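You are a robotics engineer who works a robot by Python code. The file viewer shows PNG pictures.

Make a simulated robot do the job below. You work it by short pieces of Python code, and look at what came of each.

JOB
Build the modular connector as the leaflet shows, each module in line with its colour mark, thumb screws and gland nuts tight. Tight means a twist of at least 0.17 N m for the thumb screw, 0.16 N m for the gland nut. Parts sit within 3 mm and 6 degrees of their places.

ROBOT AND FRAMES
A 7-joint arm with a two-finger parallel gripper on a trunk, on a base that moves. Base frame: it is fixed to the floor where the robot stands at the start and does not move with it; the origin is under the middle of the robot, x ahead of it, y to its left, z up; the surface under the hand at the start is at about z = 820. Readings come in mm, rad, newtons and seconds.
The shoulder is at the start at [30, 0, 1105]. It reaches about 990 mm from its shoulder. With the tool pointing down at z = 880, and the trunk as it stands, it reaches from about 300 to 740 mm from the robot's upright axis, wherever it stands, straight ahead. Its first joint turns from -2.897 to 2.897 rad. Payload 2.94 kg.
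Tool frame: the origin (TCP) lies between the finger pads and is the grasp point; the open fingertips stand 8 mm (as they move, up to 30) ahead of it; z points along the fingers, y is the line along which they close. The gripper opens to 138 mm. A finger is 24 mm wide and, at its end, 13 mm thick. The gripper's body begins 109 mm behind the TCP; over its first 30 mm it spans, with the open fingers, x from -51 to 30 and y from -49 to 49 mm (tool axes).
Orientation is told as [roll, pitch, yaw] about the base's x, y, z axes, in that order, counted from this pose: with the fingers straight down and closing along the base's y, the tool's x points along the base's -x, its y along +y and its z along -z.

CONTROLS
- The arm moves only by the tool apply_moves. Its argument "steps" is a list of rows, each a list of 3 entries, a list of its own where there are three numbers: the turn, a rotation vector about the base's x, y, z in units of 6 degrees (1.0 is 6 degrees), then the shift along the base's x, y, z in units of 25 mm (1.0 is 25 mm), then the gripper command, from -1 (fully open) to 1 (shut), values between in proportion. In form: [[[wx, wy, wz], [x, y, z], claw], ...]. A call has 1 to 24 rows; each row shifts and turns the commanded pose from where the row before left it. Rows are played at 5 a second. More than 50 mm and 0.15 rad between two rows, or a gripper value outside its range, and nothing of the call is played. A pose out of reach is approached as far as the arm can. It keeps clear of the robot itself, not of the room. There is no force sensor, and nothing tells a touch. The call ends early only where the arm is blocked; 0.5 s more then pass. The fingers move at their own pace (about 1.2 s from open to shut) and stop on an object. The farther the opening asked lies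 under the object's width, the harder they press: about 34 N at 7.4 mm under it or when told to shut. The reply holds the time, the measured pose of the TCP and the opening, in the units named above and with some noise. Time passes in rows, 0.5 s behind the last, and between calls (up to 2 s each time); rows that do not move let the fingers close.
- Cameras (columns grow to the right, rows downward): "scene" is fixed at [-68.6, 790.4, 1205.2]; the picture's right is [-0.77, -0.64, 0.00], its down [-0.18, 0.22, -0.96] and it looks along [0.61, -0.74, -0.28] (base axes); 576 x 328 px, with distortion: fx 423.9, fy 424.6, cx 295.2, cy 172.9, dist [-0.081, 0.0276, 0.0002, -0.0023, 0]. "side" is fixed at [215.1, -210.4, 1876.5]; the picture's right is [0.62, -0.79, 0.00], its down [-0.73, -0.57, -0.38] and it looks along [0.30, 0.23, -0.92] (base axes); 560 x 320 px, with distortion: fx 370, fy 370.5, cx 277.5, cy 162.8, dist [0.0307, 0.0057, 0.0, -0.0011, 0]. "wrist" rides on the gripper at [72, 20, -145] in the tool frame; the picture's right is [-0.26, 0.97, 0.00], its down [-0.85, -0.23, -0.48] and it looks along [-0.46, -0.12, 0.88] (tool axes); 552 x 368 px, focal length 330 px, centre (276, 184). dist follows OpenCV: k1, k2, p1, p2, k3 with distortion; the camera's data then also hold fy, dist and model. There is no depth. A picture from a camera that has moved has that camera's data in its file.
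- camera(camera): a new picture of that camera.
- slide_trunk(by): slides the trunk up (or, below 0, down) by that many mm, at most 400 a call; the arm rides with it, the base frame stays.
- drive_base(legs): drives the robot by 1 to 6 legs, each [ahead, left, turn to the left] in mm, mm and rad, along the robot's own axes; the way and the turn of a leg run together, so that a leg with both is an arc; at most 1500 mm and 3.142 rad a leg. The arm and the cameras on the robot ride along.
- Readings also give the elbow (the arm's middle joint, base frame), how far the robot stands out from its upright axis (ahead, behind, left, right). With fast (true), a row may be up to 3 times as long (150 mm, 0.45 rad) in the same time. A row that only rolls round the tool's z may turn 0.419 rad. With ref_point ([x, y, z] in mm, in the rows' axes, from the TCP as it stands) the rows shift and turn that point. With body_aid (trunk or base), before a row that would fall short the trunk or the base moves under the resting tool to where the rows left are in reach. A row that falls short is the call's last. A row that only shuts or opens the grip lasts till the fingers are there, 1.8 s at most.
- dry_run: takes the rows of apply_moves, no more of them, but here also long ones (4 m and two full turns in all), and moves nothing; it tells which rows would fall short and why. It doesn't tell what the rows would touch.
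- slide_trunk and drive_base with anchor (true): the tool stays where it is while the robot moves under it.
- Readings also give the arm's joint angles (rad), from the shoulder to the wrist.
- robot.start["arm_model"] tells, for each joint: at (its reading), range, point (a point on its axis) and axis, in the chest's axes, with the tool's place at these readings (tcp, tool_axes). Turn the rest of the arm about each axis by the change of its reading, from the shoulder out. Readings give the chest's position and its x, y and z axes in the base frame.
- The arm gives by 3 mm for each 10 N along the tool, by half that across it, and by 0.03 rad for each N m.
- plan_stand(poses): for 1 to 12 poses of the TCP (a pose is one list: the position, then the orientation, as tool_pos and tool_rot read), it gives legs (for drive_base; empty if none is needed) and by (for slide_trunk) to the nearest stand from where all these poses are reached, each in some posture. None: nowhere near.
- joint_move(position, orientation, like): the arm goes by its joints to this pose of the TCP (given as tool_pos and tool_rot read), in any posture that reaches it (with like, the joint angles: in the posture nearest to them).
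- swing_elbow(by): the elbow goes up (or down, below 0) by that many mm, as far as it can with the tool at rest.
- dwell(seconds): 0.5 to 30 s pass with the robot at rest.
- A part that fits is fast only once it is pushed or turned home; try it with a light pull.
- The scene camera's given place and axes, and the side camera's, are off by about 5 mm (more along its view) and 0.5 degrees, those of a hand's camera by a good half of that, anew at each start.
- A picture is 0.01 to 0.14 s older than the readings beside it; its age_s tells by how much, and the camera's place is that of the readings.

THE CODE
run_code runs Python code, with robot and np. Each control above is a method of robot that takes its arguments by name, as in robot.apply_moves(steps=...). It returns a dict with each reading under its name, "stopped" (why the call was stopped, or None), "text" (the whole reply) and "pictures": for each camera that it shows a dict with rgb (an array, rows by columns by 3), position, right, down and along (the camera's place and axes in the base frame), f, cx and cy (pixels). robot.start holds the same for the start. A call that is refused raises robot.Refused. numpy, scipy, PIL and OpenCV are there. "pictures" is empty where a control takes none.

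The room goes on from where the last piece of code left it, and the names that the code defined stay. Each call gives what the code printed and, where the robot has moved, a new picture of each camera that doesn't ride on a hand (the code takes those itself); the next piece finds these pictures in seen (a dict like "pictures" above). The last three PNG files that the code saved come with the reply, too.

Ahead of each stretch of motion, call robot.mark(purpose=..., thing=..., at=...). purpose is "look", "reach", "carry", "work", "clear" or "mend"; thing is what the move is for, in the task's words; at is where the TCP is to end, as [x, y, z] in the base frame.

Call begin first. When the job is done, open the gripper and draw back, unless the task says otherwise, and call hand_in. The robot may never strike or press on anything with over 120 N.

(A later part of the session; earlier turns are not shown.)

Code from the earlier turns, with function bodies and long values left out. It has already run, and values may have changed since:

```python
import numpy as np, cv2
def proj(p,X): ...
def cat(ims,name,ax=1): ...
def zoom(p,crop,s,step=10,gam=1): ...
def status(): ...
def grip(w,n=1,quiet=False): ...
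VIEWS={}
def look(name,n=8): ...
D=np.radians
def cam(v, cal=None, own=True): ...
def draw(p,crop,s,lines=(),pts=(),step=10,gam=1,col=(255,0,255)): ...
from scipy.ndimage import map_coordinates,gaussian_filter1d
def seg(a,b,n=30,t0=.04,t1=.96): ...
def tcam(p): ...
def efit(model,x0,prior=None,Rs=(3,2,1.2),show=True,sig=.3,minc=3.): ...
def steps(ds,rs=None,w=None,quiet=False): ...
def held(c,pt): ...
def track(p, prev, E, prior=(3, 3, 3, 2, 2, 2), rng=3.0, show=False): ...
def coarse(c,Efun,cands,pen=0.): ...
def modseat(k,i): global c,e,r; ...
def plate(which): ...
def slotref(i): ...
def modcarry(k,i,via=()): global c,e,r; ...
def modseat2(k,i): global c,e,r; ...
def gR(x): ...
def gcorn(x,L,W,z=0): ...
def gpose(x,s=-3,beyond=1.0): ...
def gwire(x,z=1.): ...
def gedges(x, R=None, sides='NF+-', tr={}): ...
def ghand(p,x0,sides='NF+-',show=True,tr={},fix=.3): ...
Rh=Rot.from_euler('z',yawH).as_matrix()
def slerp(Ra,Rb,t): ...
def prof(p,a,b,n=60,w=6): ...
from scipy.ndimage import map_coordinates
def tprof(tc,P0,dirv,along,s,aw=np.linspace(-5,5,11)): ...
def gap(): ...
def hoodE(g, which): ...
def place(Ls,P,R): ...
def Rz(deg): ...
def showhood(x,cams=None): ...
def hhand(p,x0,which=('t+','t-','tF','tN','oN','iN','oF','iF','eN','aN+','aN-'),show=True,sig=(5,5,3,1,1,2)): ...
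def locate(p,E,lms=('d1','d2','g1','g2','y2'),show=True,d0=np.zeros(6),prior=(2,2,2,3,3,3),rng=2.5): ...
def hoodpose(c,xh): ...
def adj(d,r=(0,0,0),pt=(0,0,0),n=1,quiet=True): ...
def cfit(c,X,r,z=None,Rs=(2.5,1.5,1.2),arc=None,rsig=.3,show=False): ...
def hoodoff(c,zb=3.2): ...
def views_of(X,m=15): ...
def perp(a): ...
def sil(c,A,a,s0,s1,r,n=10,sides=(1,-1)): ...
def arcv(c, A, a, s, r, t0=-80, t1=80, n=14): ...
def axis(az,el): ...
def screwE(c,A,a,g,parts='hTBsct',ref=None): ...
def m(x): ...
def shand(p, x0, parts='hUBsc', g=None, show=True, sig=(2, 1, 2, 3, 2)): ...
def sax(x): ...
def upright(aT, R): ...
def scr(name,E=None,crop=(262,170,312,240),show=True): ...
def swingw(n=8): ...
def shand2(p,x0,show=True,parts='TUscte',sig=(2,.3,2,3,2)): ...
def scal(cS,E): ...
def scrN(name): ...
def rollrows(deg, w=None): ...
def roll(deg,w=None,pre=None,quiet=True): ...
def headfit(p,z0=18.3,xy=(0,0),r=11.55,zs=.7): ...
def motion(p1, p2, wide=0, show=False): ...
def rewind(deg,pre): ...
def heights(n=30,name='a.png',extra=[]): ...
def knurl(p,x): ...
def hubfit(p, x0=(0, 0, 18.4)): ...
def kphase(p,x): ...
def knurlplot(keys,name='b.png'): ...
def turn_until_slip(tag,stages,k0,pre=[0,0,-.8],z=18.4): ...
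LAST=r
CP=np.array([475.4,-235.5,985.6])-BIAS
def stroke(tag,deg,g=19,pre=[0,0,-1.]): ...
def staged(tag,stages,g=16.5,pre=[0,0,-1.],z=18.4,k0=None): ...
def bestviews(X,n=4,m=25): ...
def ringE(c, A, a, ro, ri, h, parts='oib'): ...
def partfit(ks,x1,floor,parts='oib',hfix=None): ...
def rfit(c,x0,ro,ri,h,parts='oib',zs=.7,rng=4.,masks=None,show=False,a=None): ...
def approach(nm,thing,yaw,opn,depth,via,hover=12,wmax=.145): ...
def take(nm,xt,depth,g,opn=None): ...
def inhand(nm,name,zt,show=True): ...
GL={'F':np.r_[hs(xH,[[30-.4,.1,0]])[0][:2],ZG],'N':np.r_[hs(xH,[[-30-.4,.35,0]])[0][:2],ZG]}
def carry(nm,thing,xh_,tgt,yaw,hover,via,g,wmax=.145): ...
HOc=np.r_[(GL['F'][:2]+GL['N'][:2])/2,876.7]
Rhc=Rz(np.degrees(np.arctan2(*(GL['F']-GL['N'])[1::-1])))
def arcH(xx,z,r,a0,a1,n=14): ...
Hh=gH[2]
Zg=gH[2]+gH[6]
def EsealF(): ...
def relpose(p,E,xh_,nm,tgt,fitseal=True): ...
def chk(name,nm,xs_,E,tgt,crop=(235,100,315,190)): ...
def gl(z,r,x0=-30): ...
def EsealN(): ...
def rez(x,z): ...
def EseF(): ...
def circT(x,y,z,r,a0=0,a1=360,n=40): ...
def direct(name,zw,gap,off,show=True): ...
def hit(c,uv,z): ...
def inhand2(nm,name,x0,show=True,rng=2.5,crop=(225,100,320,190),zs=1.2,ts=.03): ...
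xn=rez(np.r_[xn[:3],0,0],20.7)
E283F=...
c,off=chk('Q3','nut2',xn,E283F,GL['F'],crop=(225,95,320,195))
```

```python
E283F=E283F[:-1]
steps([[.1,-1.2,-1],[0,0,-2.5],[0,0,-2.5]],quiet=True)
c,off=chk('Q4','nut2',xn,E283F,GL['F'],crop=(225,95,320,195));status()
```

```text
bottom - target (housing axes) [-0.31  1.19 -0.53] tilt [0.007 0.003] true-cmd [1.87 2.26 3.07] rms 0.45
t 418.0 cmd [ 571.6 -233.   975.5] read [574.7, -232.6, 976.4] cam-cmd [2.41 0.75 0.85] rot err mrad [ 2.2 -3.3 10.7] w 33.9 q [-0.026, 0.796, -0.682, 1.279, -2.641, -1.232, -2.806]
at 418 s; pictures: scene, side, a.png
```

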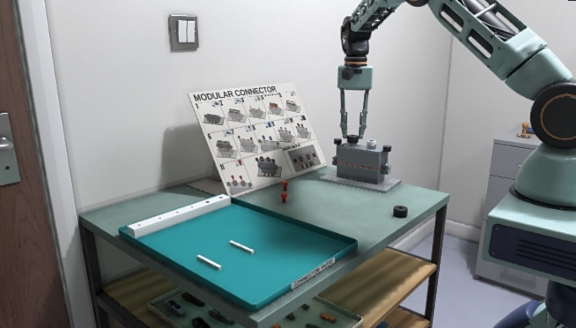

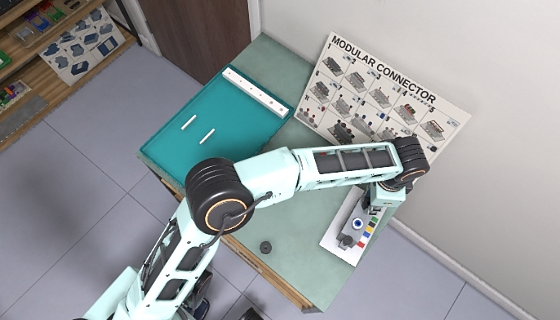

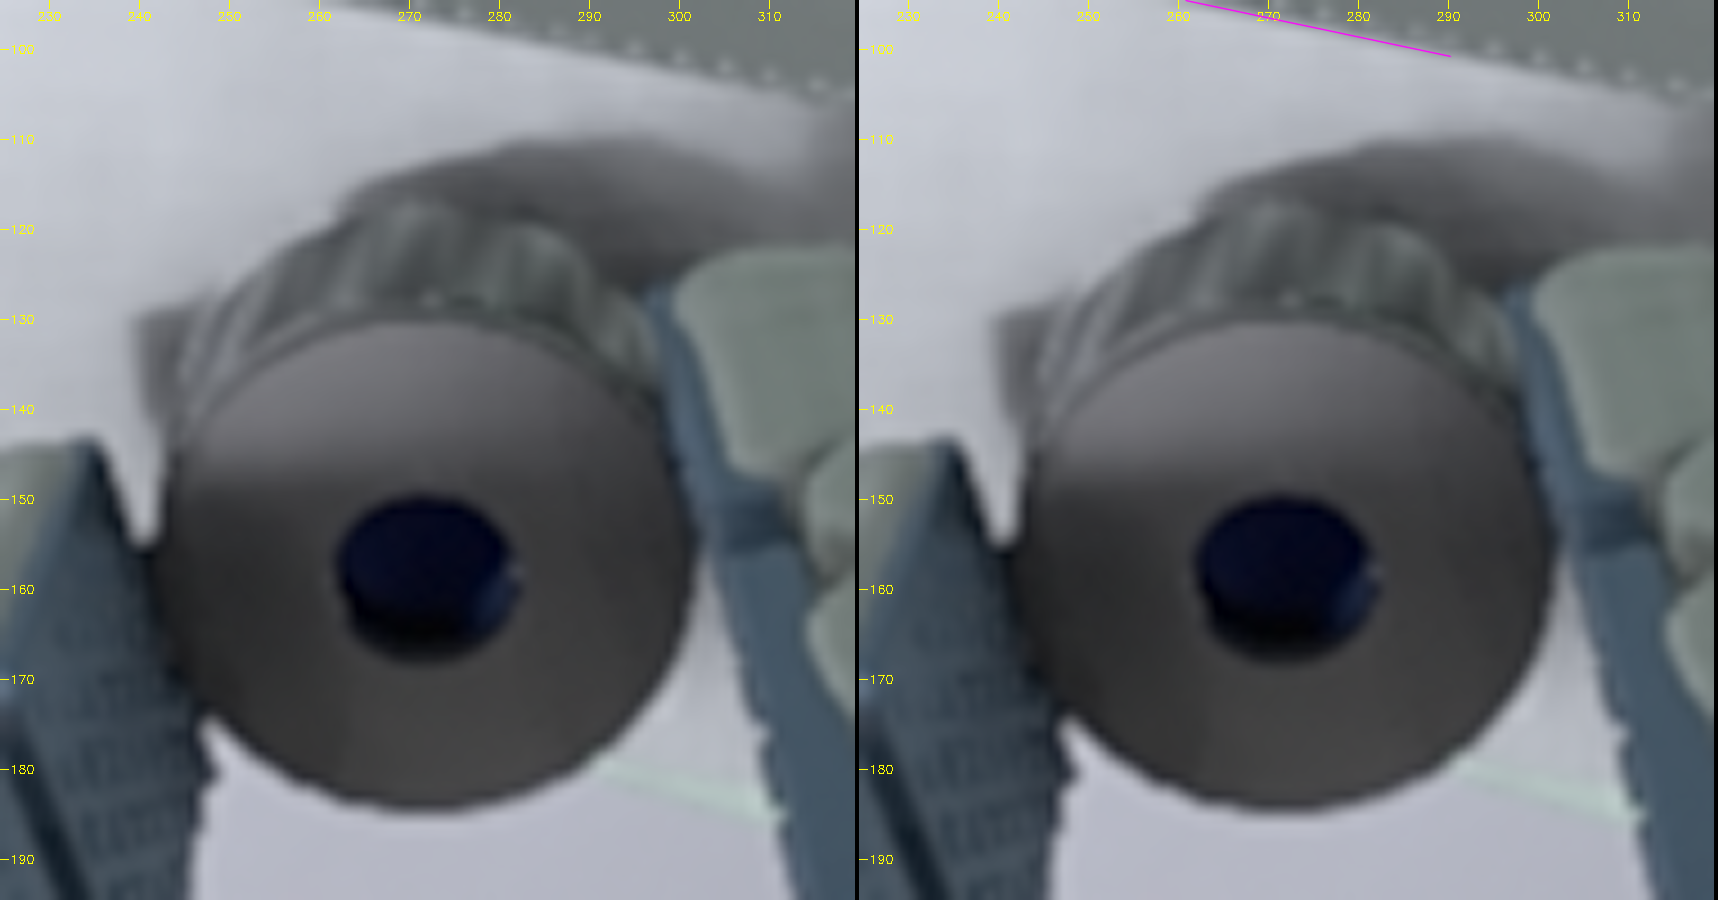

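```python
FM=np.zeros((368,552),np.uint8)
def fmask(wide=0):
    m=np.zeros((368,552),np.uint8);cv2.fillPoly(m,[np.array([(240,112),(300,112),(328+wide,116),(356+wide,136),(392+wide,193),(505+wide,368),(55-wide,368),(158-wide,235),(170-wide,175),(206-wide,146),(236,138)])],1);return m
def visE(p,which,other,wide=0):
    c=cam(p);sx=-30 if which=='F' else 30
    Ls=[seg([-66,25.15,Hh],[66,25.15,Hh],50),seg([-66,-25.15,Hh],[66,-25.15,Hh],50),seg([-66.1,-25,Hh],[-66.1,25,Hh],22),seg([66.1,-25,Hh],[66.1,25,Hh],22)]
    if other=='wash': Ls+=[arcH(sx,Zg+8.2,9.05,0,360,30),arcH(sx,Zg+8.2,5.25,0,360,20)];blk=[(sx,Zg+8.2,12.9),(sx,Zg,13.4),(sx,Hh+5,13.4)]
    else: Ls+=[arcH(sx,other,5.3,0,360,20)];blk=[(sx,other,17.4),(sx,other-10,17.4),(sx,other-20,17.4)]
    m=fmask(wide);m2=m.copy()
    for xx,z,r in blk+[(s*78,z,12.8) for s in (-1,1) for z in (60.6,54,47)]:
        cv2.fillPoly(m2,[np.round(proj(c,place([arcH(xx,z,r,0,360,24)],HOc,Rhc)[0])).astype(np.int32)],1)
    m2=cv2.dilate(m2,np.ones((7,7),np.uint8));m=cv2.dilate(m,np.ones((3,3),np.uint8))
    out=[]
    for i,L in enumerate(place(Ls,HOc,Rhc)):
        uv=proj(c,L);ii=np.clip(np.round(uv).astype(int),0,[551,367]);ok=((m2 if i<4 else m)[ii[:,1],ii[:,0]]==0)&(uv[:,0]>6)&(uv[:,0]<545)&(uv[:,1]>6)&(uv[:,1]<361)
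        k=np.flatnonzero(ok)
        for run in np.split(k,np.flatnonzero(np.diff(k)>1)+1):
            if len(run)>=4: out.append(L[run])
    return out
def nutchk(name,which,other='wash',wide=0,x0=None,show=True):
    p=look(name);E=visE(p,which,other,wide);c=track(p,None,E,prior=(2,2,1.5,4,4,4))
    tc=tcam(p);x0=np.array(xn[:3] if x0 is None else x0)
    Et=lambda x:[circT(x[0],x[1],x[2],15.95,-45,65,20),circT(x[0],x[1],x[2],15.95,130,235,20),circT(x[0],x[1],x[2],5.3,0,360,24)]
    x=coarse(tc,Et,[x0+[i,j,0] for i in np.arange(-2.5,2.6,.5) for j in (-1,-.5,0,.5,1)])
    x=efit(lambda x:[(tc,L) for L in Et(x)],x,lambda x:(x-x0)/[9,9,1.5],Rs=(1.5,1.2),show=False)
    T=held(c,x);print(name,'nut in hand',x.round(2),'top-gland',((T-GL[which])@Rh).round(2),'tcp z',round(c['tp'][2],2),'true-cmd',(c['tp']-CP).round(2),'rms',round(c['rms'],2),round(efit.rms,2),'w',LAST['width'])
    if show: cat([draw(c,(0,0,552,368),2,lines=E,step=50,gam=.8),draw(tc,(230,105,315,195),8,lines=Et(x),gam=.6)],'a.png')
    p['xn']=x;p['c']=c
    return p
nutchk('R0','F',show=False)
robot.mark(purpose='work',thing='gland nut',at=[float(v) for v in CP])
roll(-162)
nutchk('R1','F');status()
```

```text
R0 nut in hand [-0.19  0.02 23.74] top-gland [ 0.22  0.14 17.14] tcp z 979.24 true-cmd [2.04 2.39 3.77] rms 0.4 0.33 w 33.9
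R1 nut in hand [ 0.24  0.25 22.62] top-gland [-0.04 -0.37 15.93] tcp z 976.92 true-cmd [2.2  2.16 1.45] rms 0.32 0.35 w 33.9
t 420.2 cmd [ 571.6 -233.   975.5] read [575.4, -231.3, 977.4] cam-cmd [3.27 2.41 1.03] rot err mrad [ 0.1  2.1 14.2] w 33.9 q [-0.232, 1.021, -1.192, 1.276, -2.213, -1.422, -0.195]
at 420 s; pictures: scene, side, a.png
```

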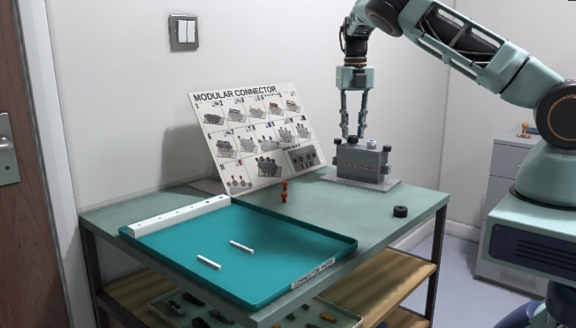

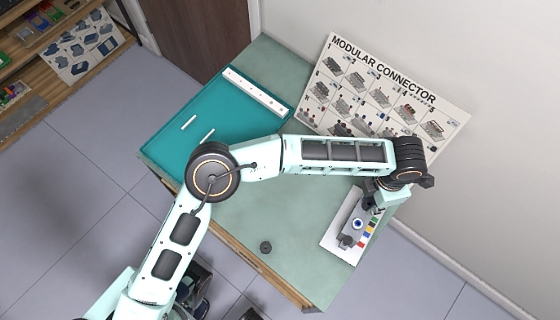

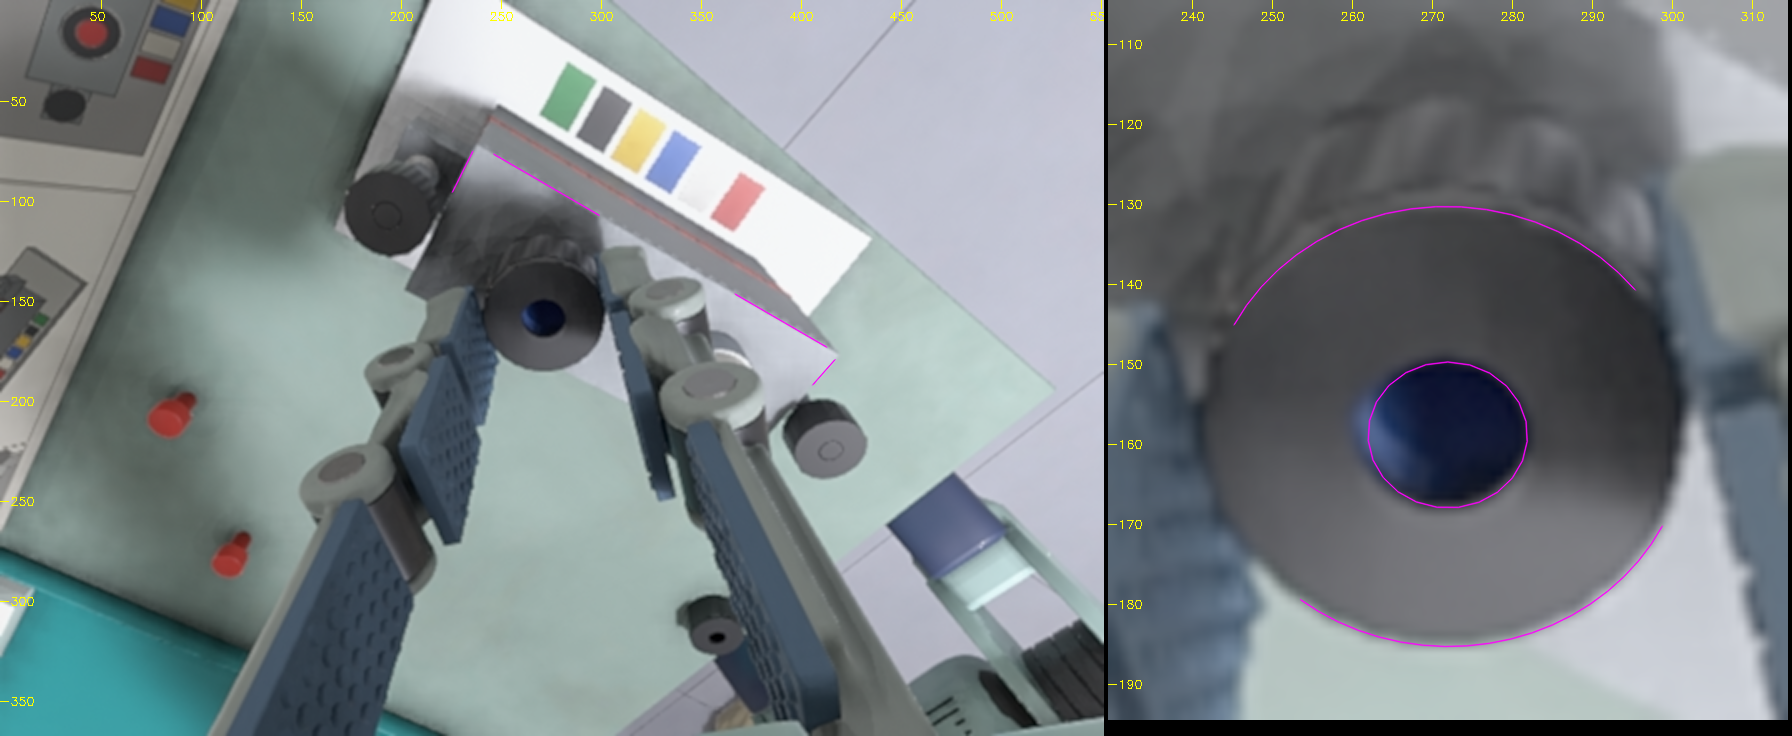

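```python
print([l for l in LAST['text'].split('\n') if 'allow' in l])
def room(): return [float(v) for v in LAST["joints allow a turn about the tool's z of"]]
print(room())
xn=np.array([.3,.15,22.3,0,0])
roll(-172,pre=[0,0,-1.])
nutchk('R2','F');status();print(room())
```

```text
["joints allow a turn about the tool's z of: [3.316, -3.142]"]
[3.316, -3.142]
R2 nut in hand [ 0.03 -0.06 23.36] top-gland [-0.09  0.25 16.09] tcp z 977.81 true-cmd [1.87 2.44 3.34] rms 0.42 0.38 w 33.9
t 422.5 cmd [ 571.6 -233.   974.5] read [574.5, -232.7, 975.4] cam-cmd [3.05 1.36 1.2 ] rot err mrad [ 0.1 -5.3  6.5] w 33.9 q [-0.286, 1.236, -1.518, 1.285, -1.901, -1.616, 2.7]
[0.349, -6.109]
at 422 s; pictures: scene, side, a.png
```

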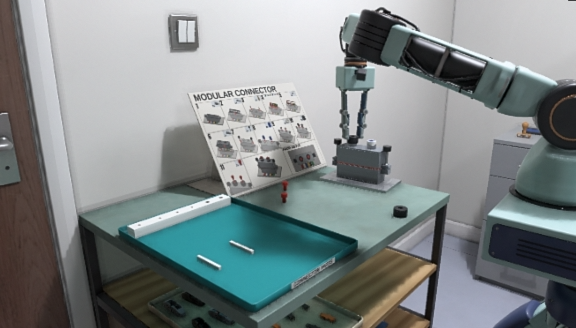

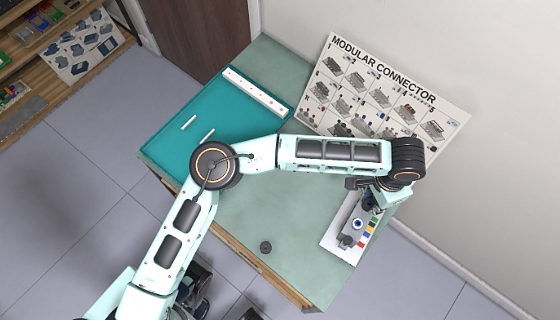

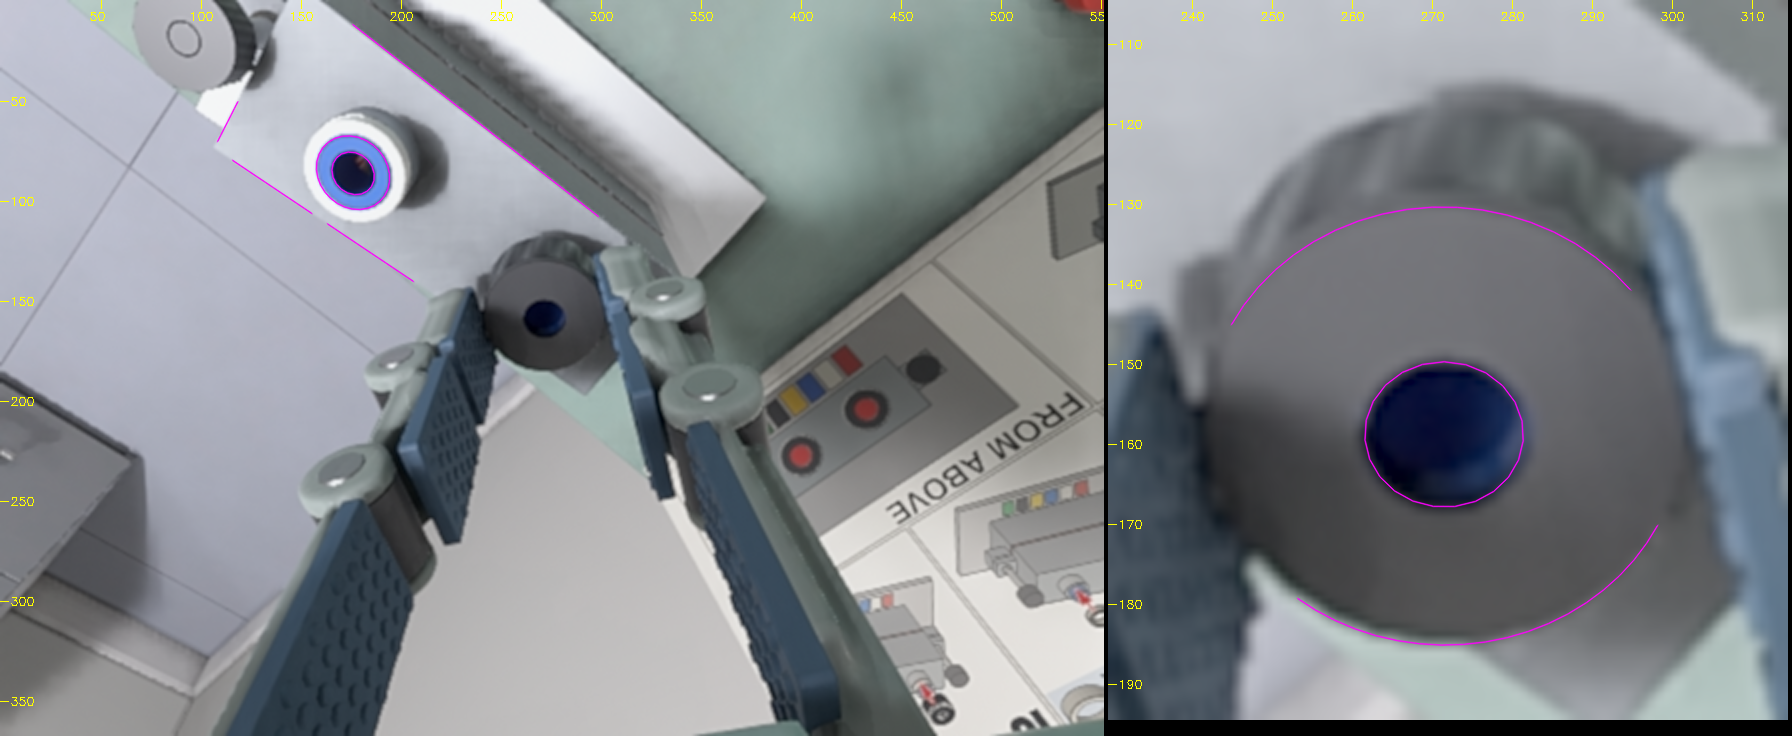

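```python
grip(42,quiet=True)
pa=nutchk('R2o','F',wide=10,show=False)
roll(336,pre=[0,1.2,1.5])
pb=nutchk('R3','F',wide=10);status();print(room())
```

```text
R2o nut in hand [ 0.62  1.63 22.55] top-gland [ 0.12  0.15 15.86] tcp z 976.77 true-cmd [1.72 0.56 2.3 ] rms 0.43 0.42 w 41.5
R3 nut in hand [-0.01  0.02 23.22] top-gland [ 0.23  0.29 15.71] tcp z 977.29 true-cmd [2.29 1.31 1.33] rms 0.42 0.32 w 41.5
t 426.9 cmd [ 571.6 -231.8  976. ] read [574.0, -232.8, 975.9] cam-cmd [ 1.73 -1.07 -0.15] rot err mrad [-3.6  1.6  6.7] w 41.5 q [-0.021, 0.794, -0.665, 1.279, -2.655, -1.227, -2.826]
[6.109, -0.175]
at 427 s; pictures: scene, side, a.png
```

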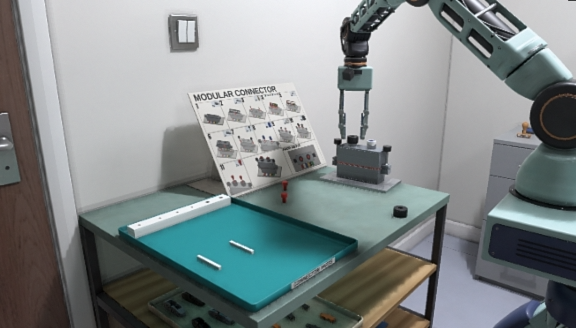

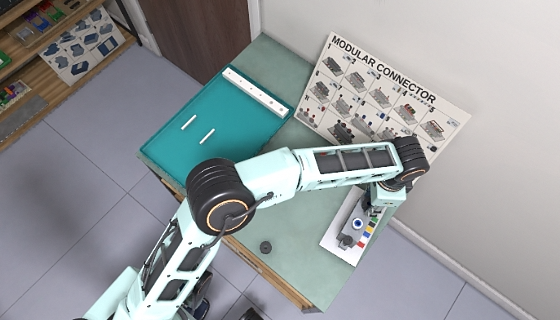

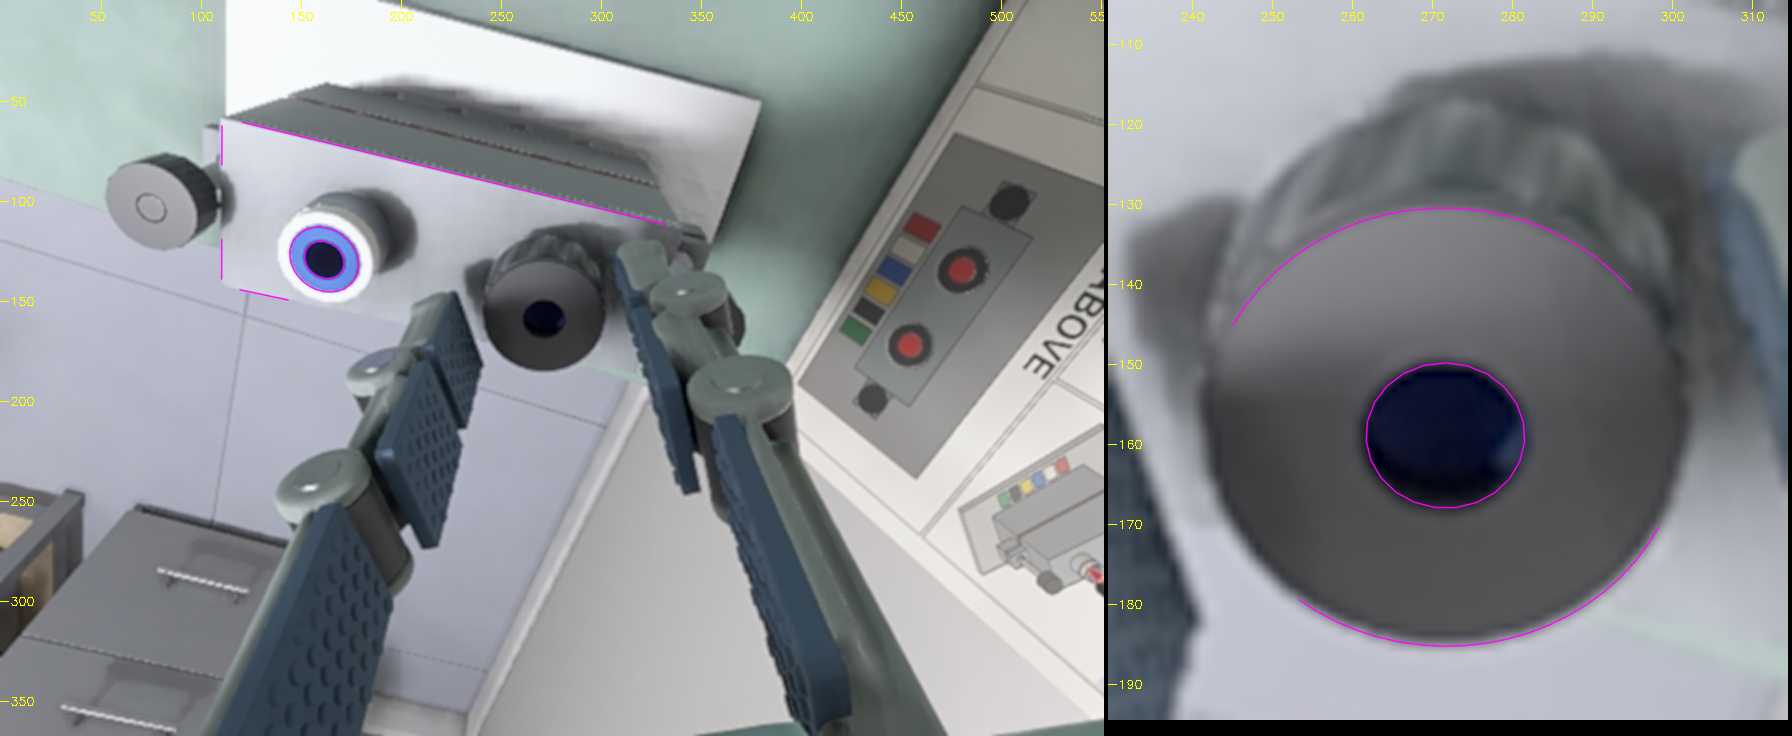

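```python
def ribs(p):
    tc=tcam(p);x=p['xn'];x=rez(np.r_[x,0,0],22.8)[:3];t=D(np.arange(-50,71,1.));out=0
    for z in np.linspace(4,15,10):
        X=np.stack([x[0]+16.5*np.cos(t),x[1]+16.5*np.sin(t),np.full_like(t,x[2]+z)],1);uv=proj(tc,X)
        out=out+map_coordinates(tc['rgb'].mean(2),[uv[:,1],uv[:,0]],order=3)/10
    return out/gaussian_filter1d(out,9)-1
def ribplot(keys,name='b.png'):
    im=np.full((100*len(keys)+20,1230,3),255,np.uint8)
    for a in range(0,121,10): cv2.line(im,(10+a*10,0),(10+a*10,im.shape[0]),(220,220,220),1);cv2.putText(im,str(a-50),(a*10,12),0,.4,(0,0,0),1)
    for i,k in enumerate(keys):
        v=ribs(VIEWS[k]);v=np.clip(v/v[25:100].std(),-2.5,2.5)
        pts=np.c_[10+np.arange(121)*10,65+100*i-17*v].astype(np.int32);cv2.polylines(im,[pts],False,(200,0,0),2);cv2.putText(im,k,(12,35+100*i),0,.6,(0,0,200),2)
    z=cat([zoom(VIEWS[k],(240,110,305,145),max(4,int(1200/65/len(keys))),gam=.6,step=0) for k in keys],None)
    cat([im,z],name,0)
def nstroke(tag,which,deg,g=29.5,pre=[0,0,-1.5],other='wash'):
    grip(g,quiet=True);nutchk(tag+'a',which,other,show=False)
    roll(-deg,pre=pre);nutchk(tag+'b',which,other);status();print(room())
    ribplot([tag+'a',tag+'b'])
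nstroke('R4','F',340)
```

```text
R4a nut in hand [-0.04  0.03 23.42] top-gland [ 0.29  0.23 15.67] tcp z 977.45 true-cmd [2.31 1.3  1.48] rms 0.39 0.36 w 33.9
R4b nut in hand [-0.03  0.1  23.19] top-gland [ 0.31  0.25 14.69] tcp z 976.24 true-cmd [2.18 1.12 1.77] rms 0.4 0.34 w 33.9
t 431.5 cmd [ 571.6 -231.8  974.5] read [574.5, -232.3, 973.5] cam-cmd [ 4.03  0.17 -0.01] rot err mrad [ 3.4 -1.3  3.5] w 33.9 q [-0.286, 1.25, -1.529, 1.281, -1.888, -1.623, 2.773]
[0.175, -6.109]
at 431 s; pictures: scene, side, a.png, b.png
```

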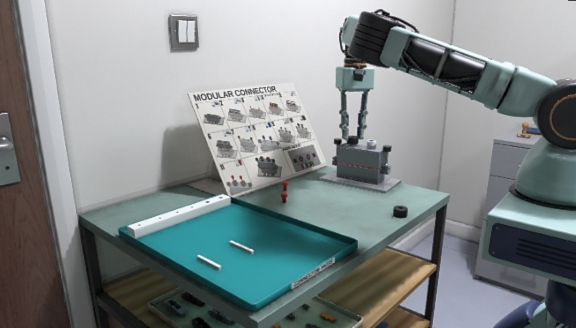

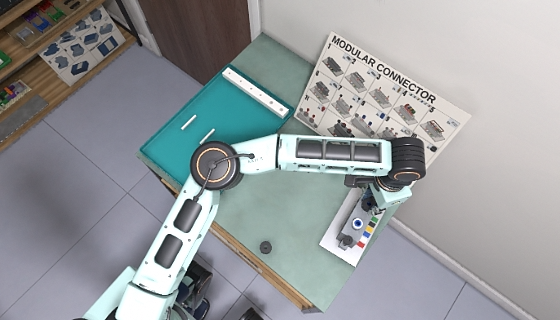

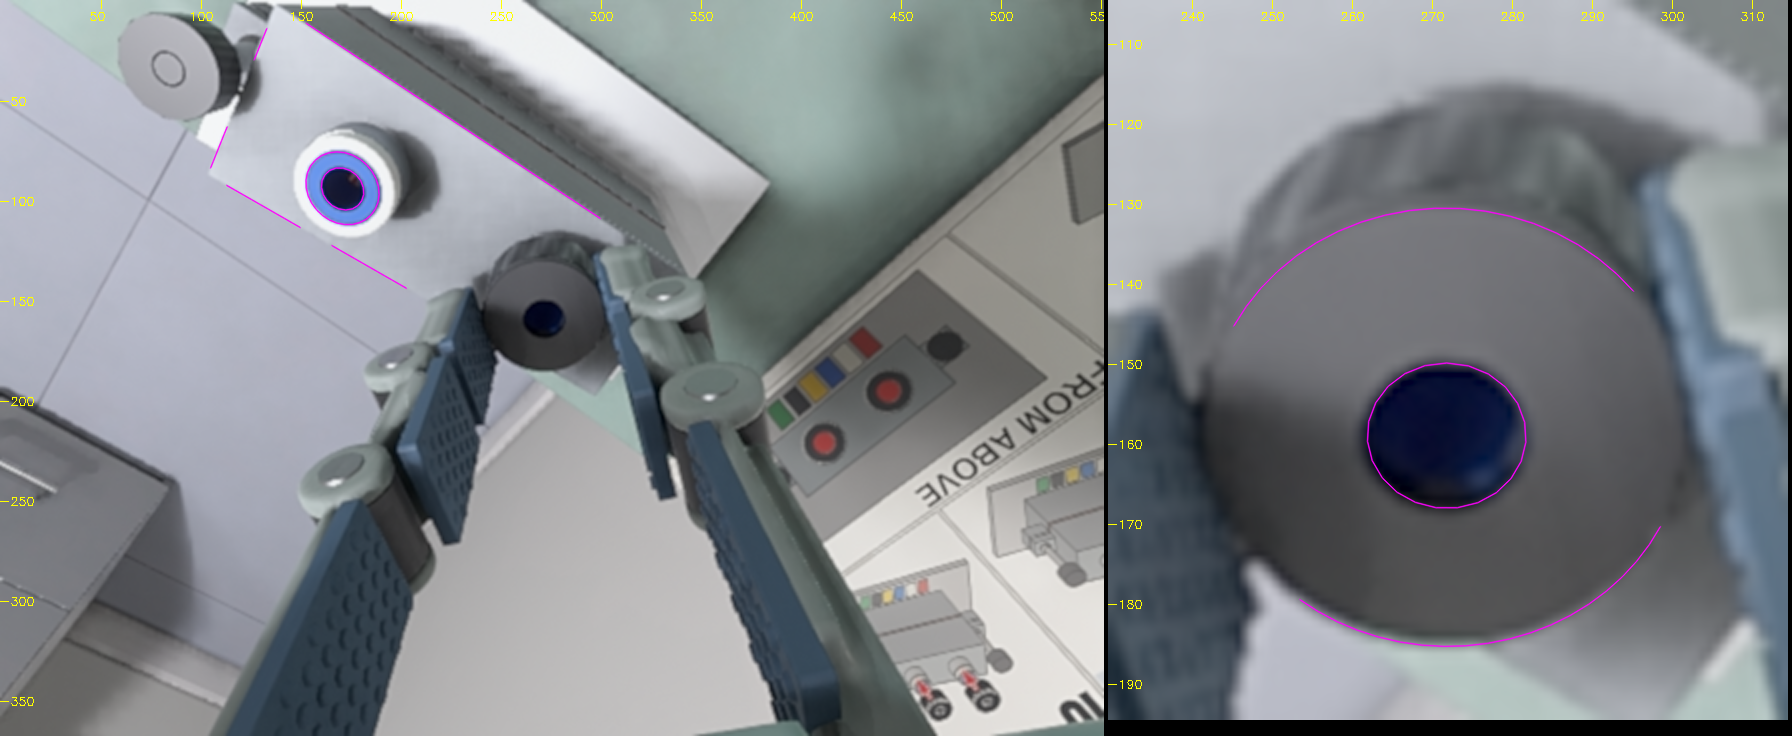

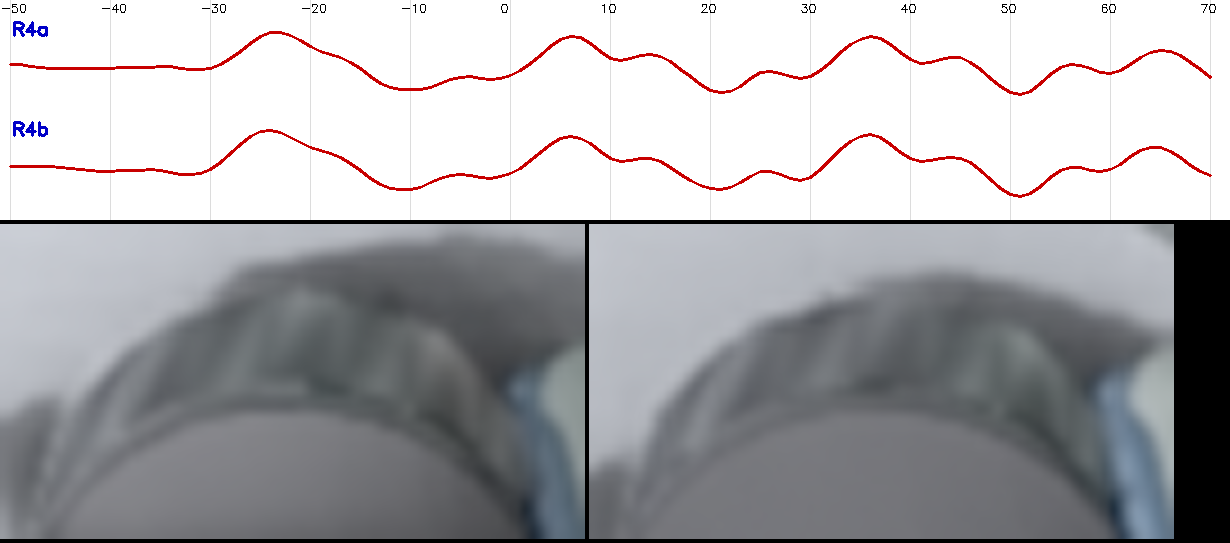

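```python
grip(42,quiet=True);roll(330,pre=[0,0,.4])
nstroke('R5','F',330,pre=[0,0,-1.4])
```

```text
R5a nut in hand [ 1.1  -0.03 23.22] top-gland [ 0.11  0.1  14.03] tcp z 975.62 true-cmd [2.61 0.12 0.75] rms 0.41 0.36 w 33.9
R5b nut in hand [ 1.32  0.   22.68] top-gland [-0.04  0.4  13.79] tcp z 974.85 true-cmd [2.91 0.53 1.38] rms 0.41 0.4 w 33.9
t 440.5 cmd [ 571.6 -231.8  973.5] read [575.8, -233.4, 972.6] cam-cmd [ 3.61 -1.43 -0.69] rot err mrad [ 3.6 -4.1  5. ] w 33.9 q [-0.283, 1.244, -1.52, 1.281, -1.892, -1.618, 2.773]
[0.175, -6.109]
at 441 s; pictures: scene, side, a.png, b.png
```

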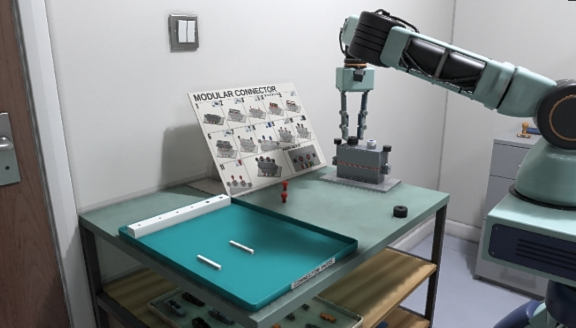

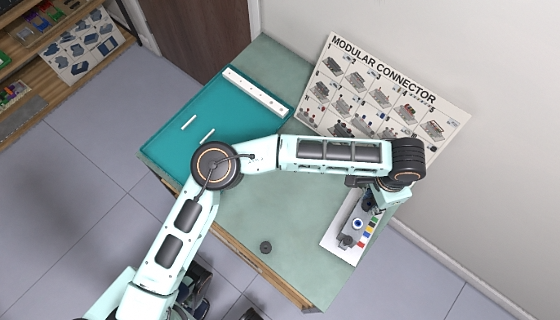

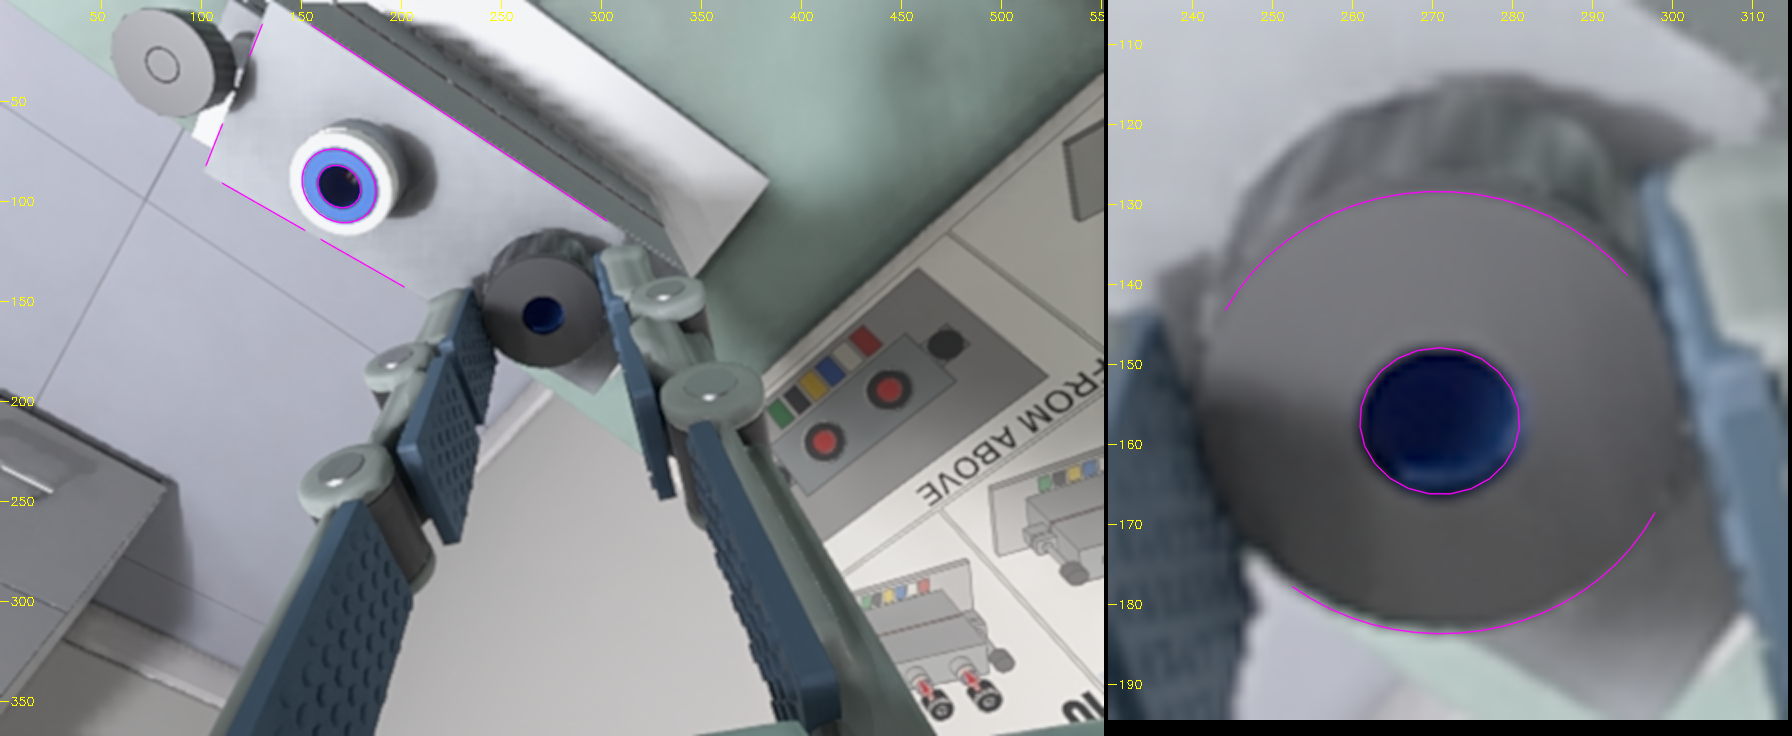

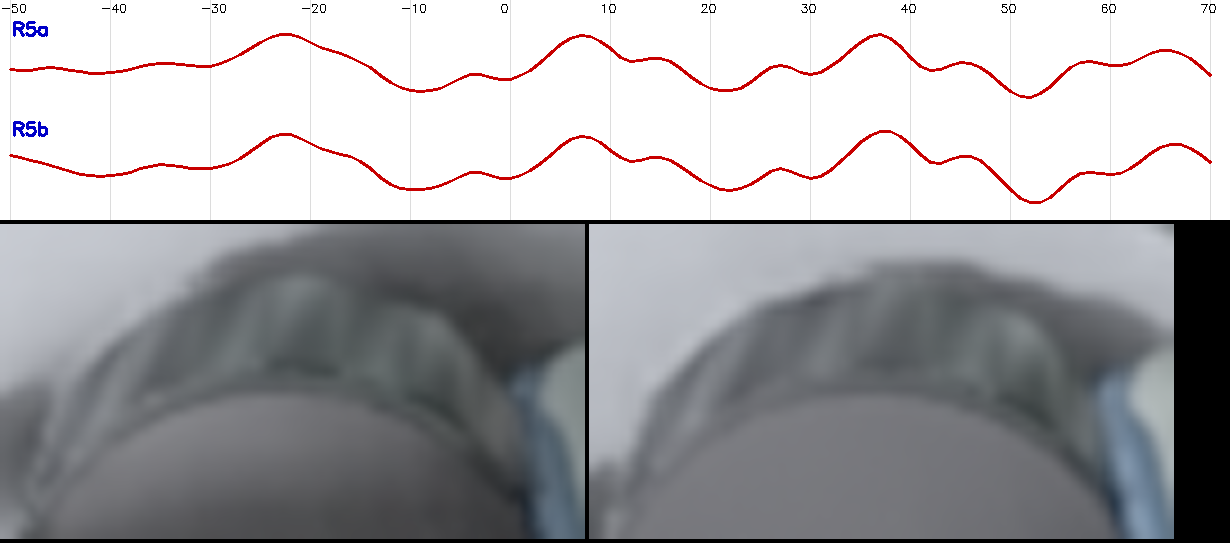

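```python
grip(42,quiet=True);roll(330,pre=[0,.3,.1])
nstroke('R6','F',330,pre=[0,0,-1.4])
```

```text
R6a nut in hand [ 0.16  0.05 24.47] top-gland [ 0.3   0.18 12.93] tcp z 975.77 true-cmd [2.32 0.76 2.2 ] rms 0.39 0.43 w 33.9
R6b nut in hand [ 1.08 -0.02 22.11] top-gland [ 0.01  0.41 13.48] tcp z 973.96 true-cmd [2.86 0.44 1.8 ] rms 0.4 0.44 w 33.2
t 449.6 cmd [ 571.6 -231.5  972.2] read [577.2, -232.9, 971.8] cam-cmd [ 2.6  -1.97  0.29] rot err mrad [ 1.4 -0.8  2.6] w 33.2 q [-0.283, 1.258, -1.536, 1.278, -1.88, -1.63, 2.772]
[0.175, -6.109]
at 450 s; pictures: scene, side, a.png, b.png
```

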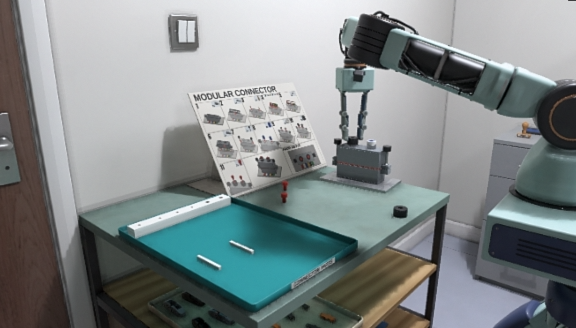

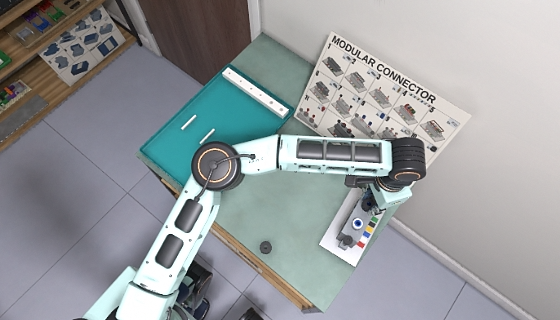

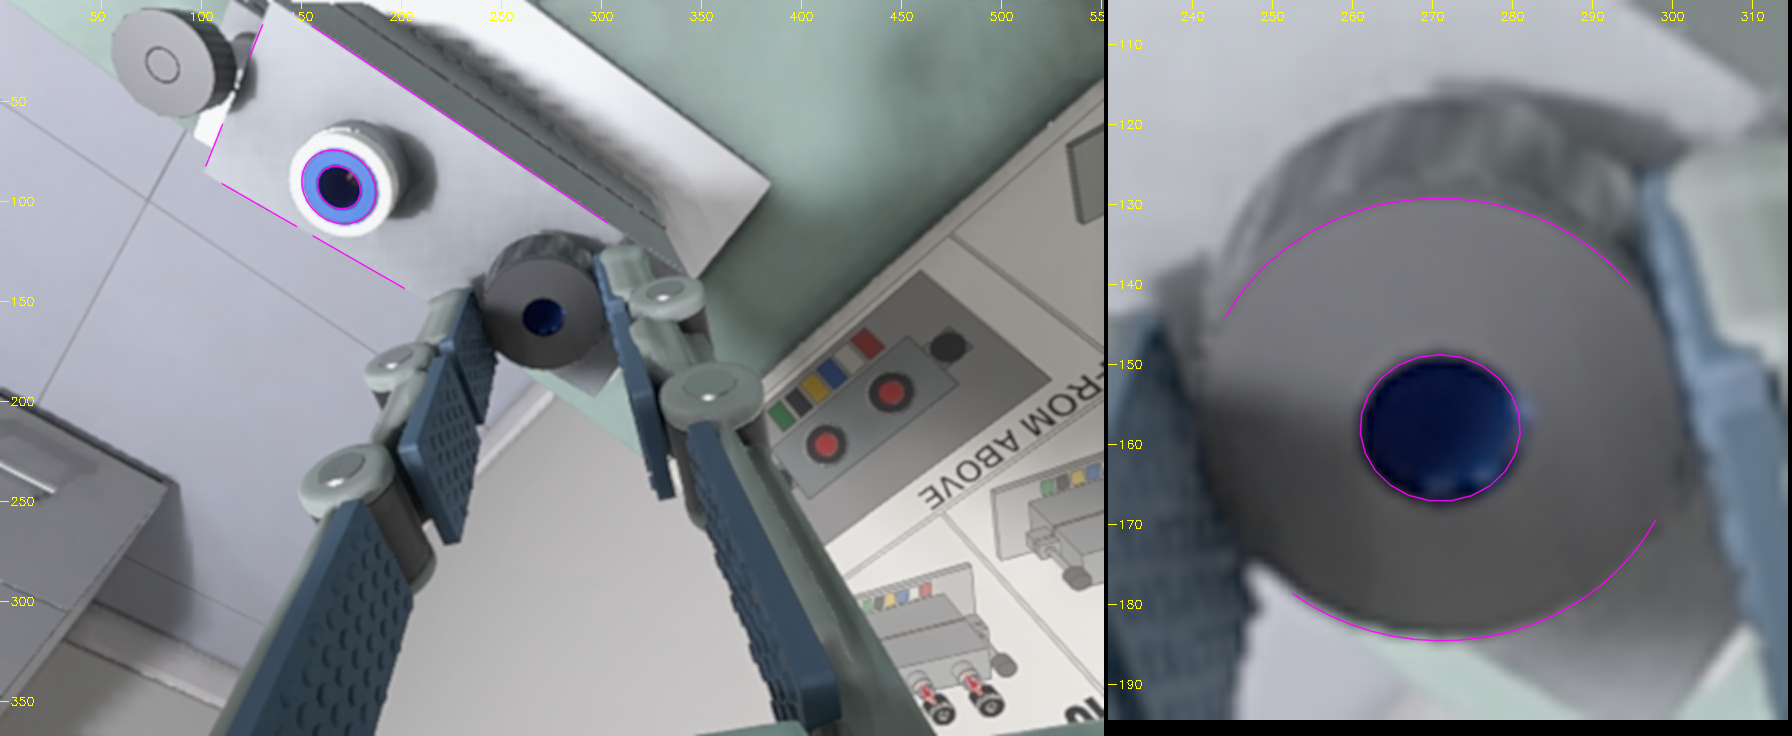

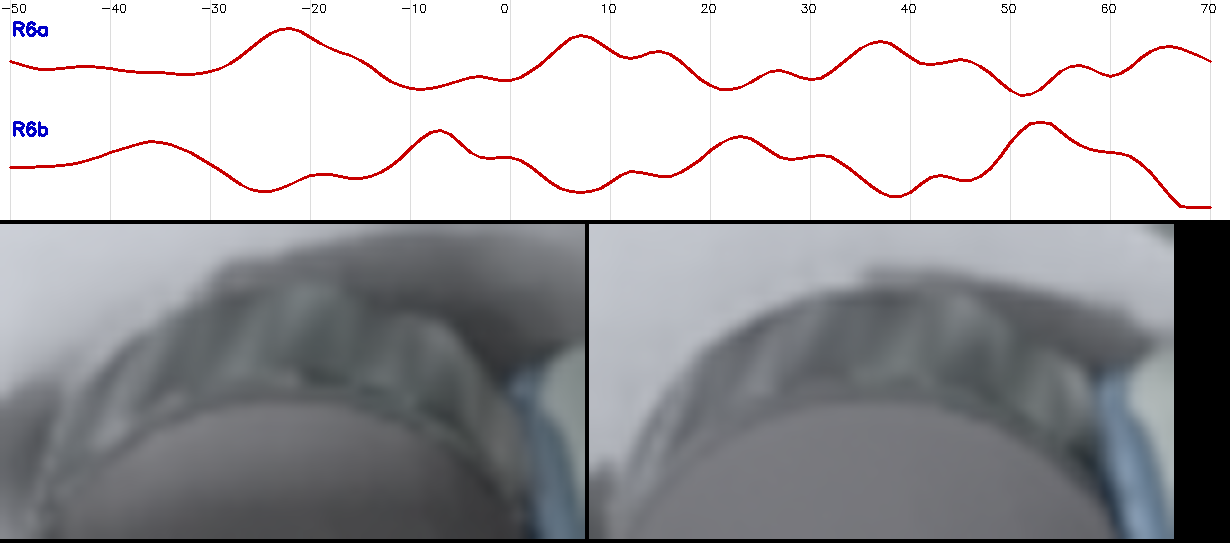

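```python
grip(27.5,quiet=True);nutchk('R7a','F',show=False)
steps([[0,0,0]]*3,[[0,0,-2]]*3,quiet=True)
p1=nutchk('R7b','F',show=False);status()
grip(42,quiet=True)
p2=nutchk('R7c','F',wide=10);status()
m=motion(p1,p2,wide=12)
m0=motion(VIEWS['R7a'],p2,wide=12) if False else None
ribplot(['R6b','R7a','R7b','R7c'])
```

```text
R7a nut in hand [ 1.03 -0.01 22.18] top-gland [ 0.04  0.39 13.34] tcp z 973.89 true-cmd [2.85 0.43 1.73] rms 0.4 0.43 w 33.2
R7b nut in hand [ 0.29  0.16 22.47] top-gland [ 0.31  0.39 13.06] tcp z 973.89 true-cmd [2.39 0.78 1.72] rms 0.42 0.36 w 32.7
t 450.8 cmd [ 571.6 -231.5  972.2] read [574.1, -232.9, 971.5] cam-cmd [ 3.4  -1.32 -0.57] rot err mrad [-0.6  0.9 17.6] w 32.7 q [-0.288, 1.26, -1.543, 1.285, -1.874, -1.63, 2.861]
R7c nut in hand [-0.29  0.14 23.08] top-gland [ 0.22  0.35 13.14] tcp z 974.58 true-cmd [1.86 1.13 2.41] rms 0.39 0.33 w 42.5
t 451.6 cmd [ 571.6 -231.5  972.2] read [575.4, -230.9, 972.5] cam-cmd [ 2.9  -0.71  0.16] rot err mrad [ 0.  -0.8  5.7] w 42.5 q [-0.29, 1.26, -1.543, 1.286, -1.874, -1.632, 2.869]
moved [-0.62  0.39  0.55] mm, turned [ -0.57  -1.15 -12.  ] mrad (base axes); n 6000 rms 1.36  twist ~ 0.4 Nm
at 452 s; pictures: scene, side, a.png, b.png
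```

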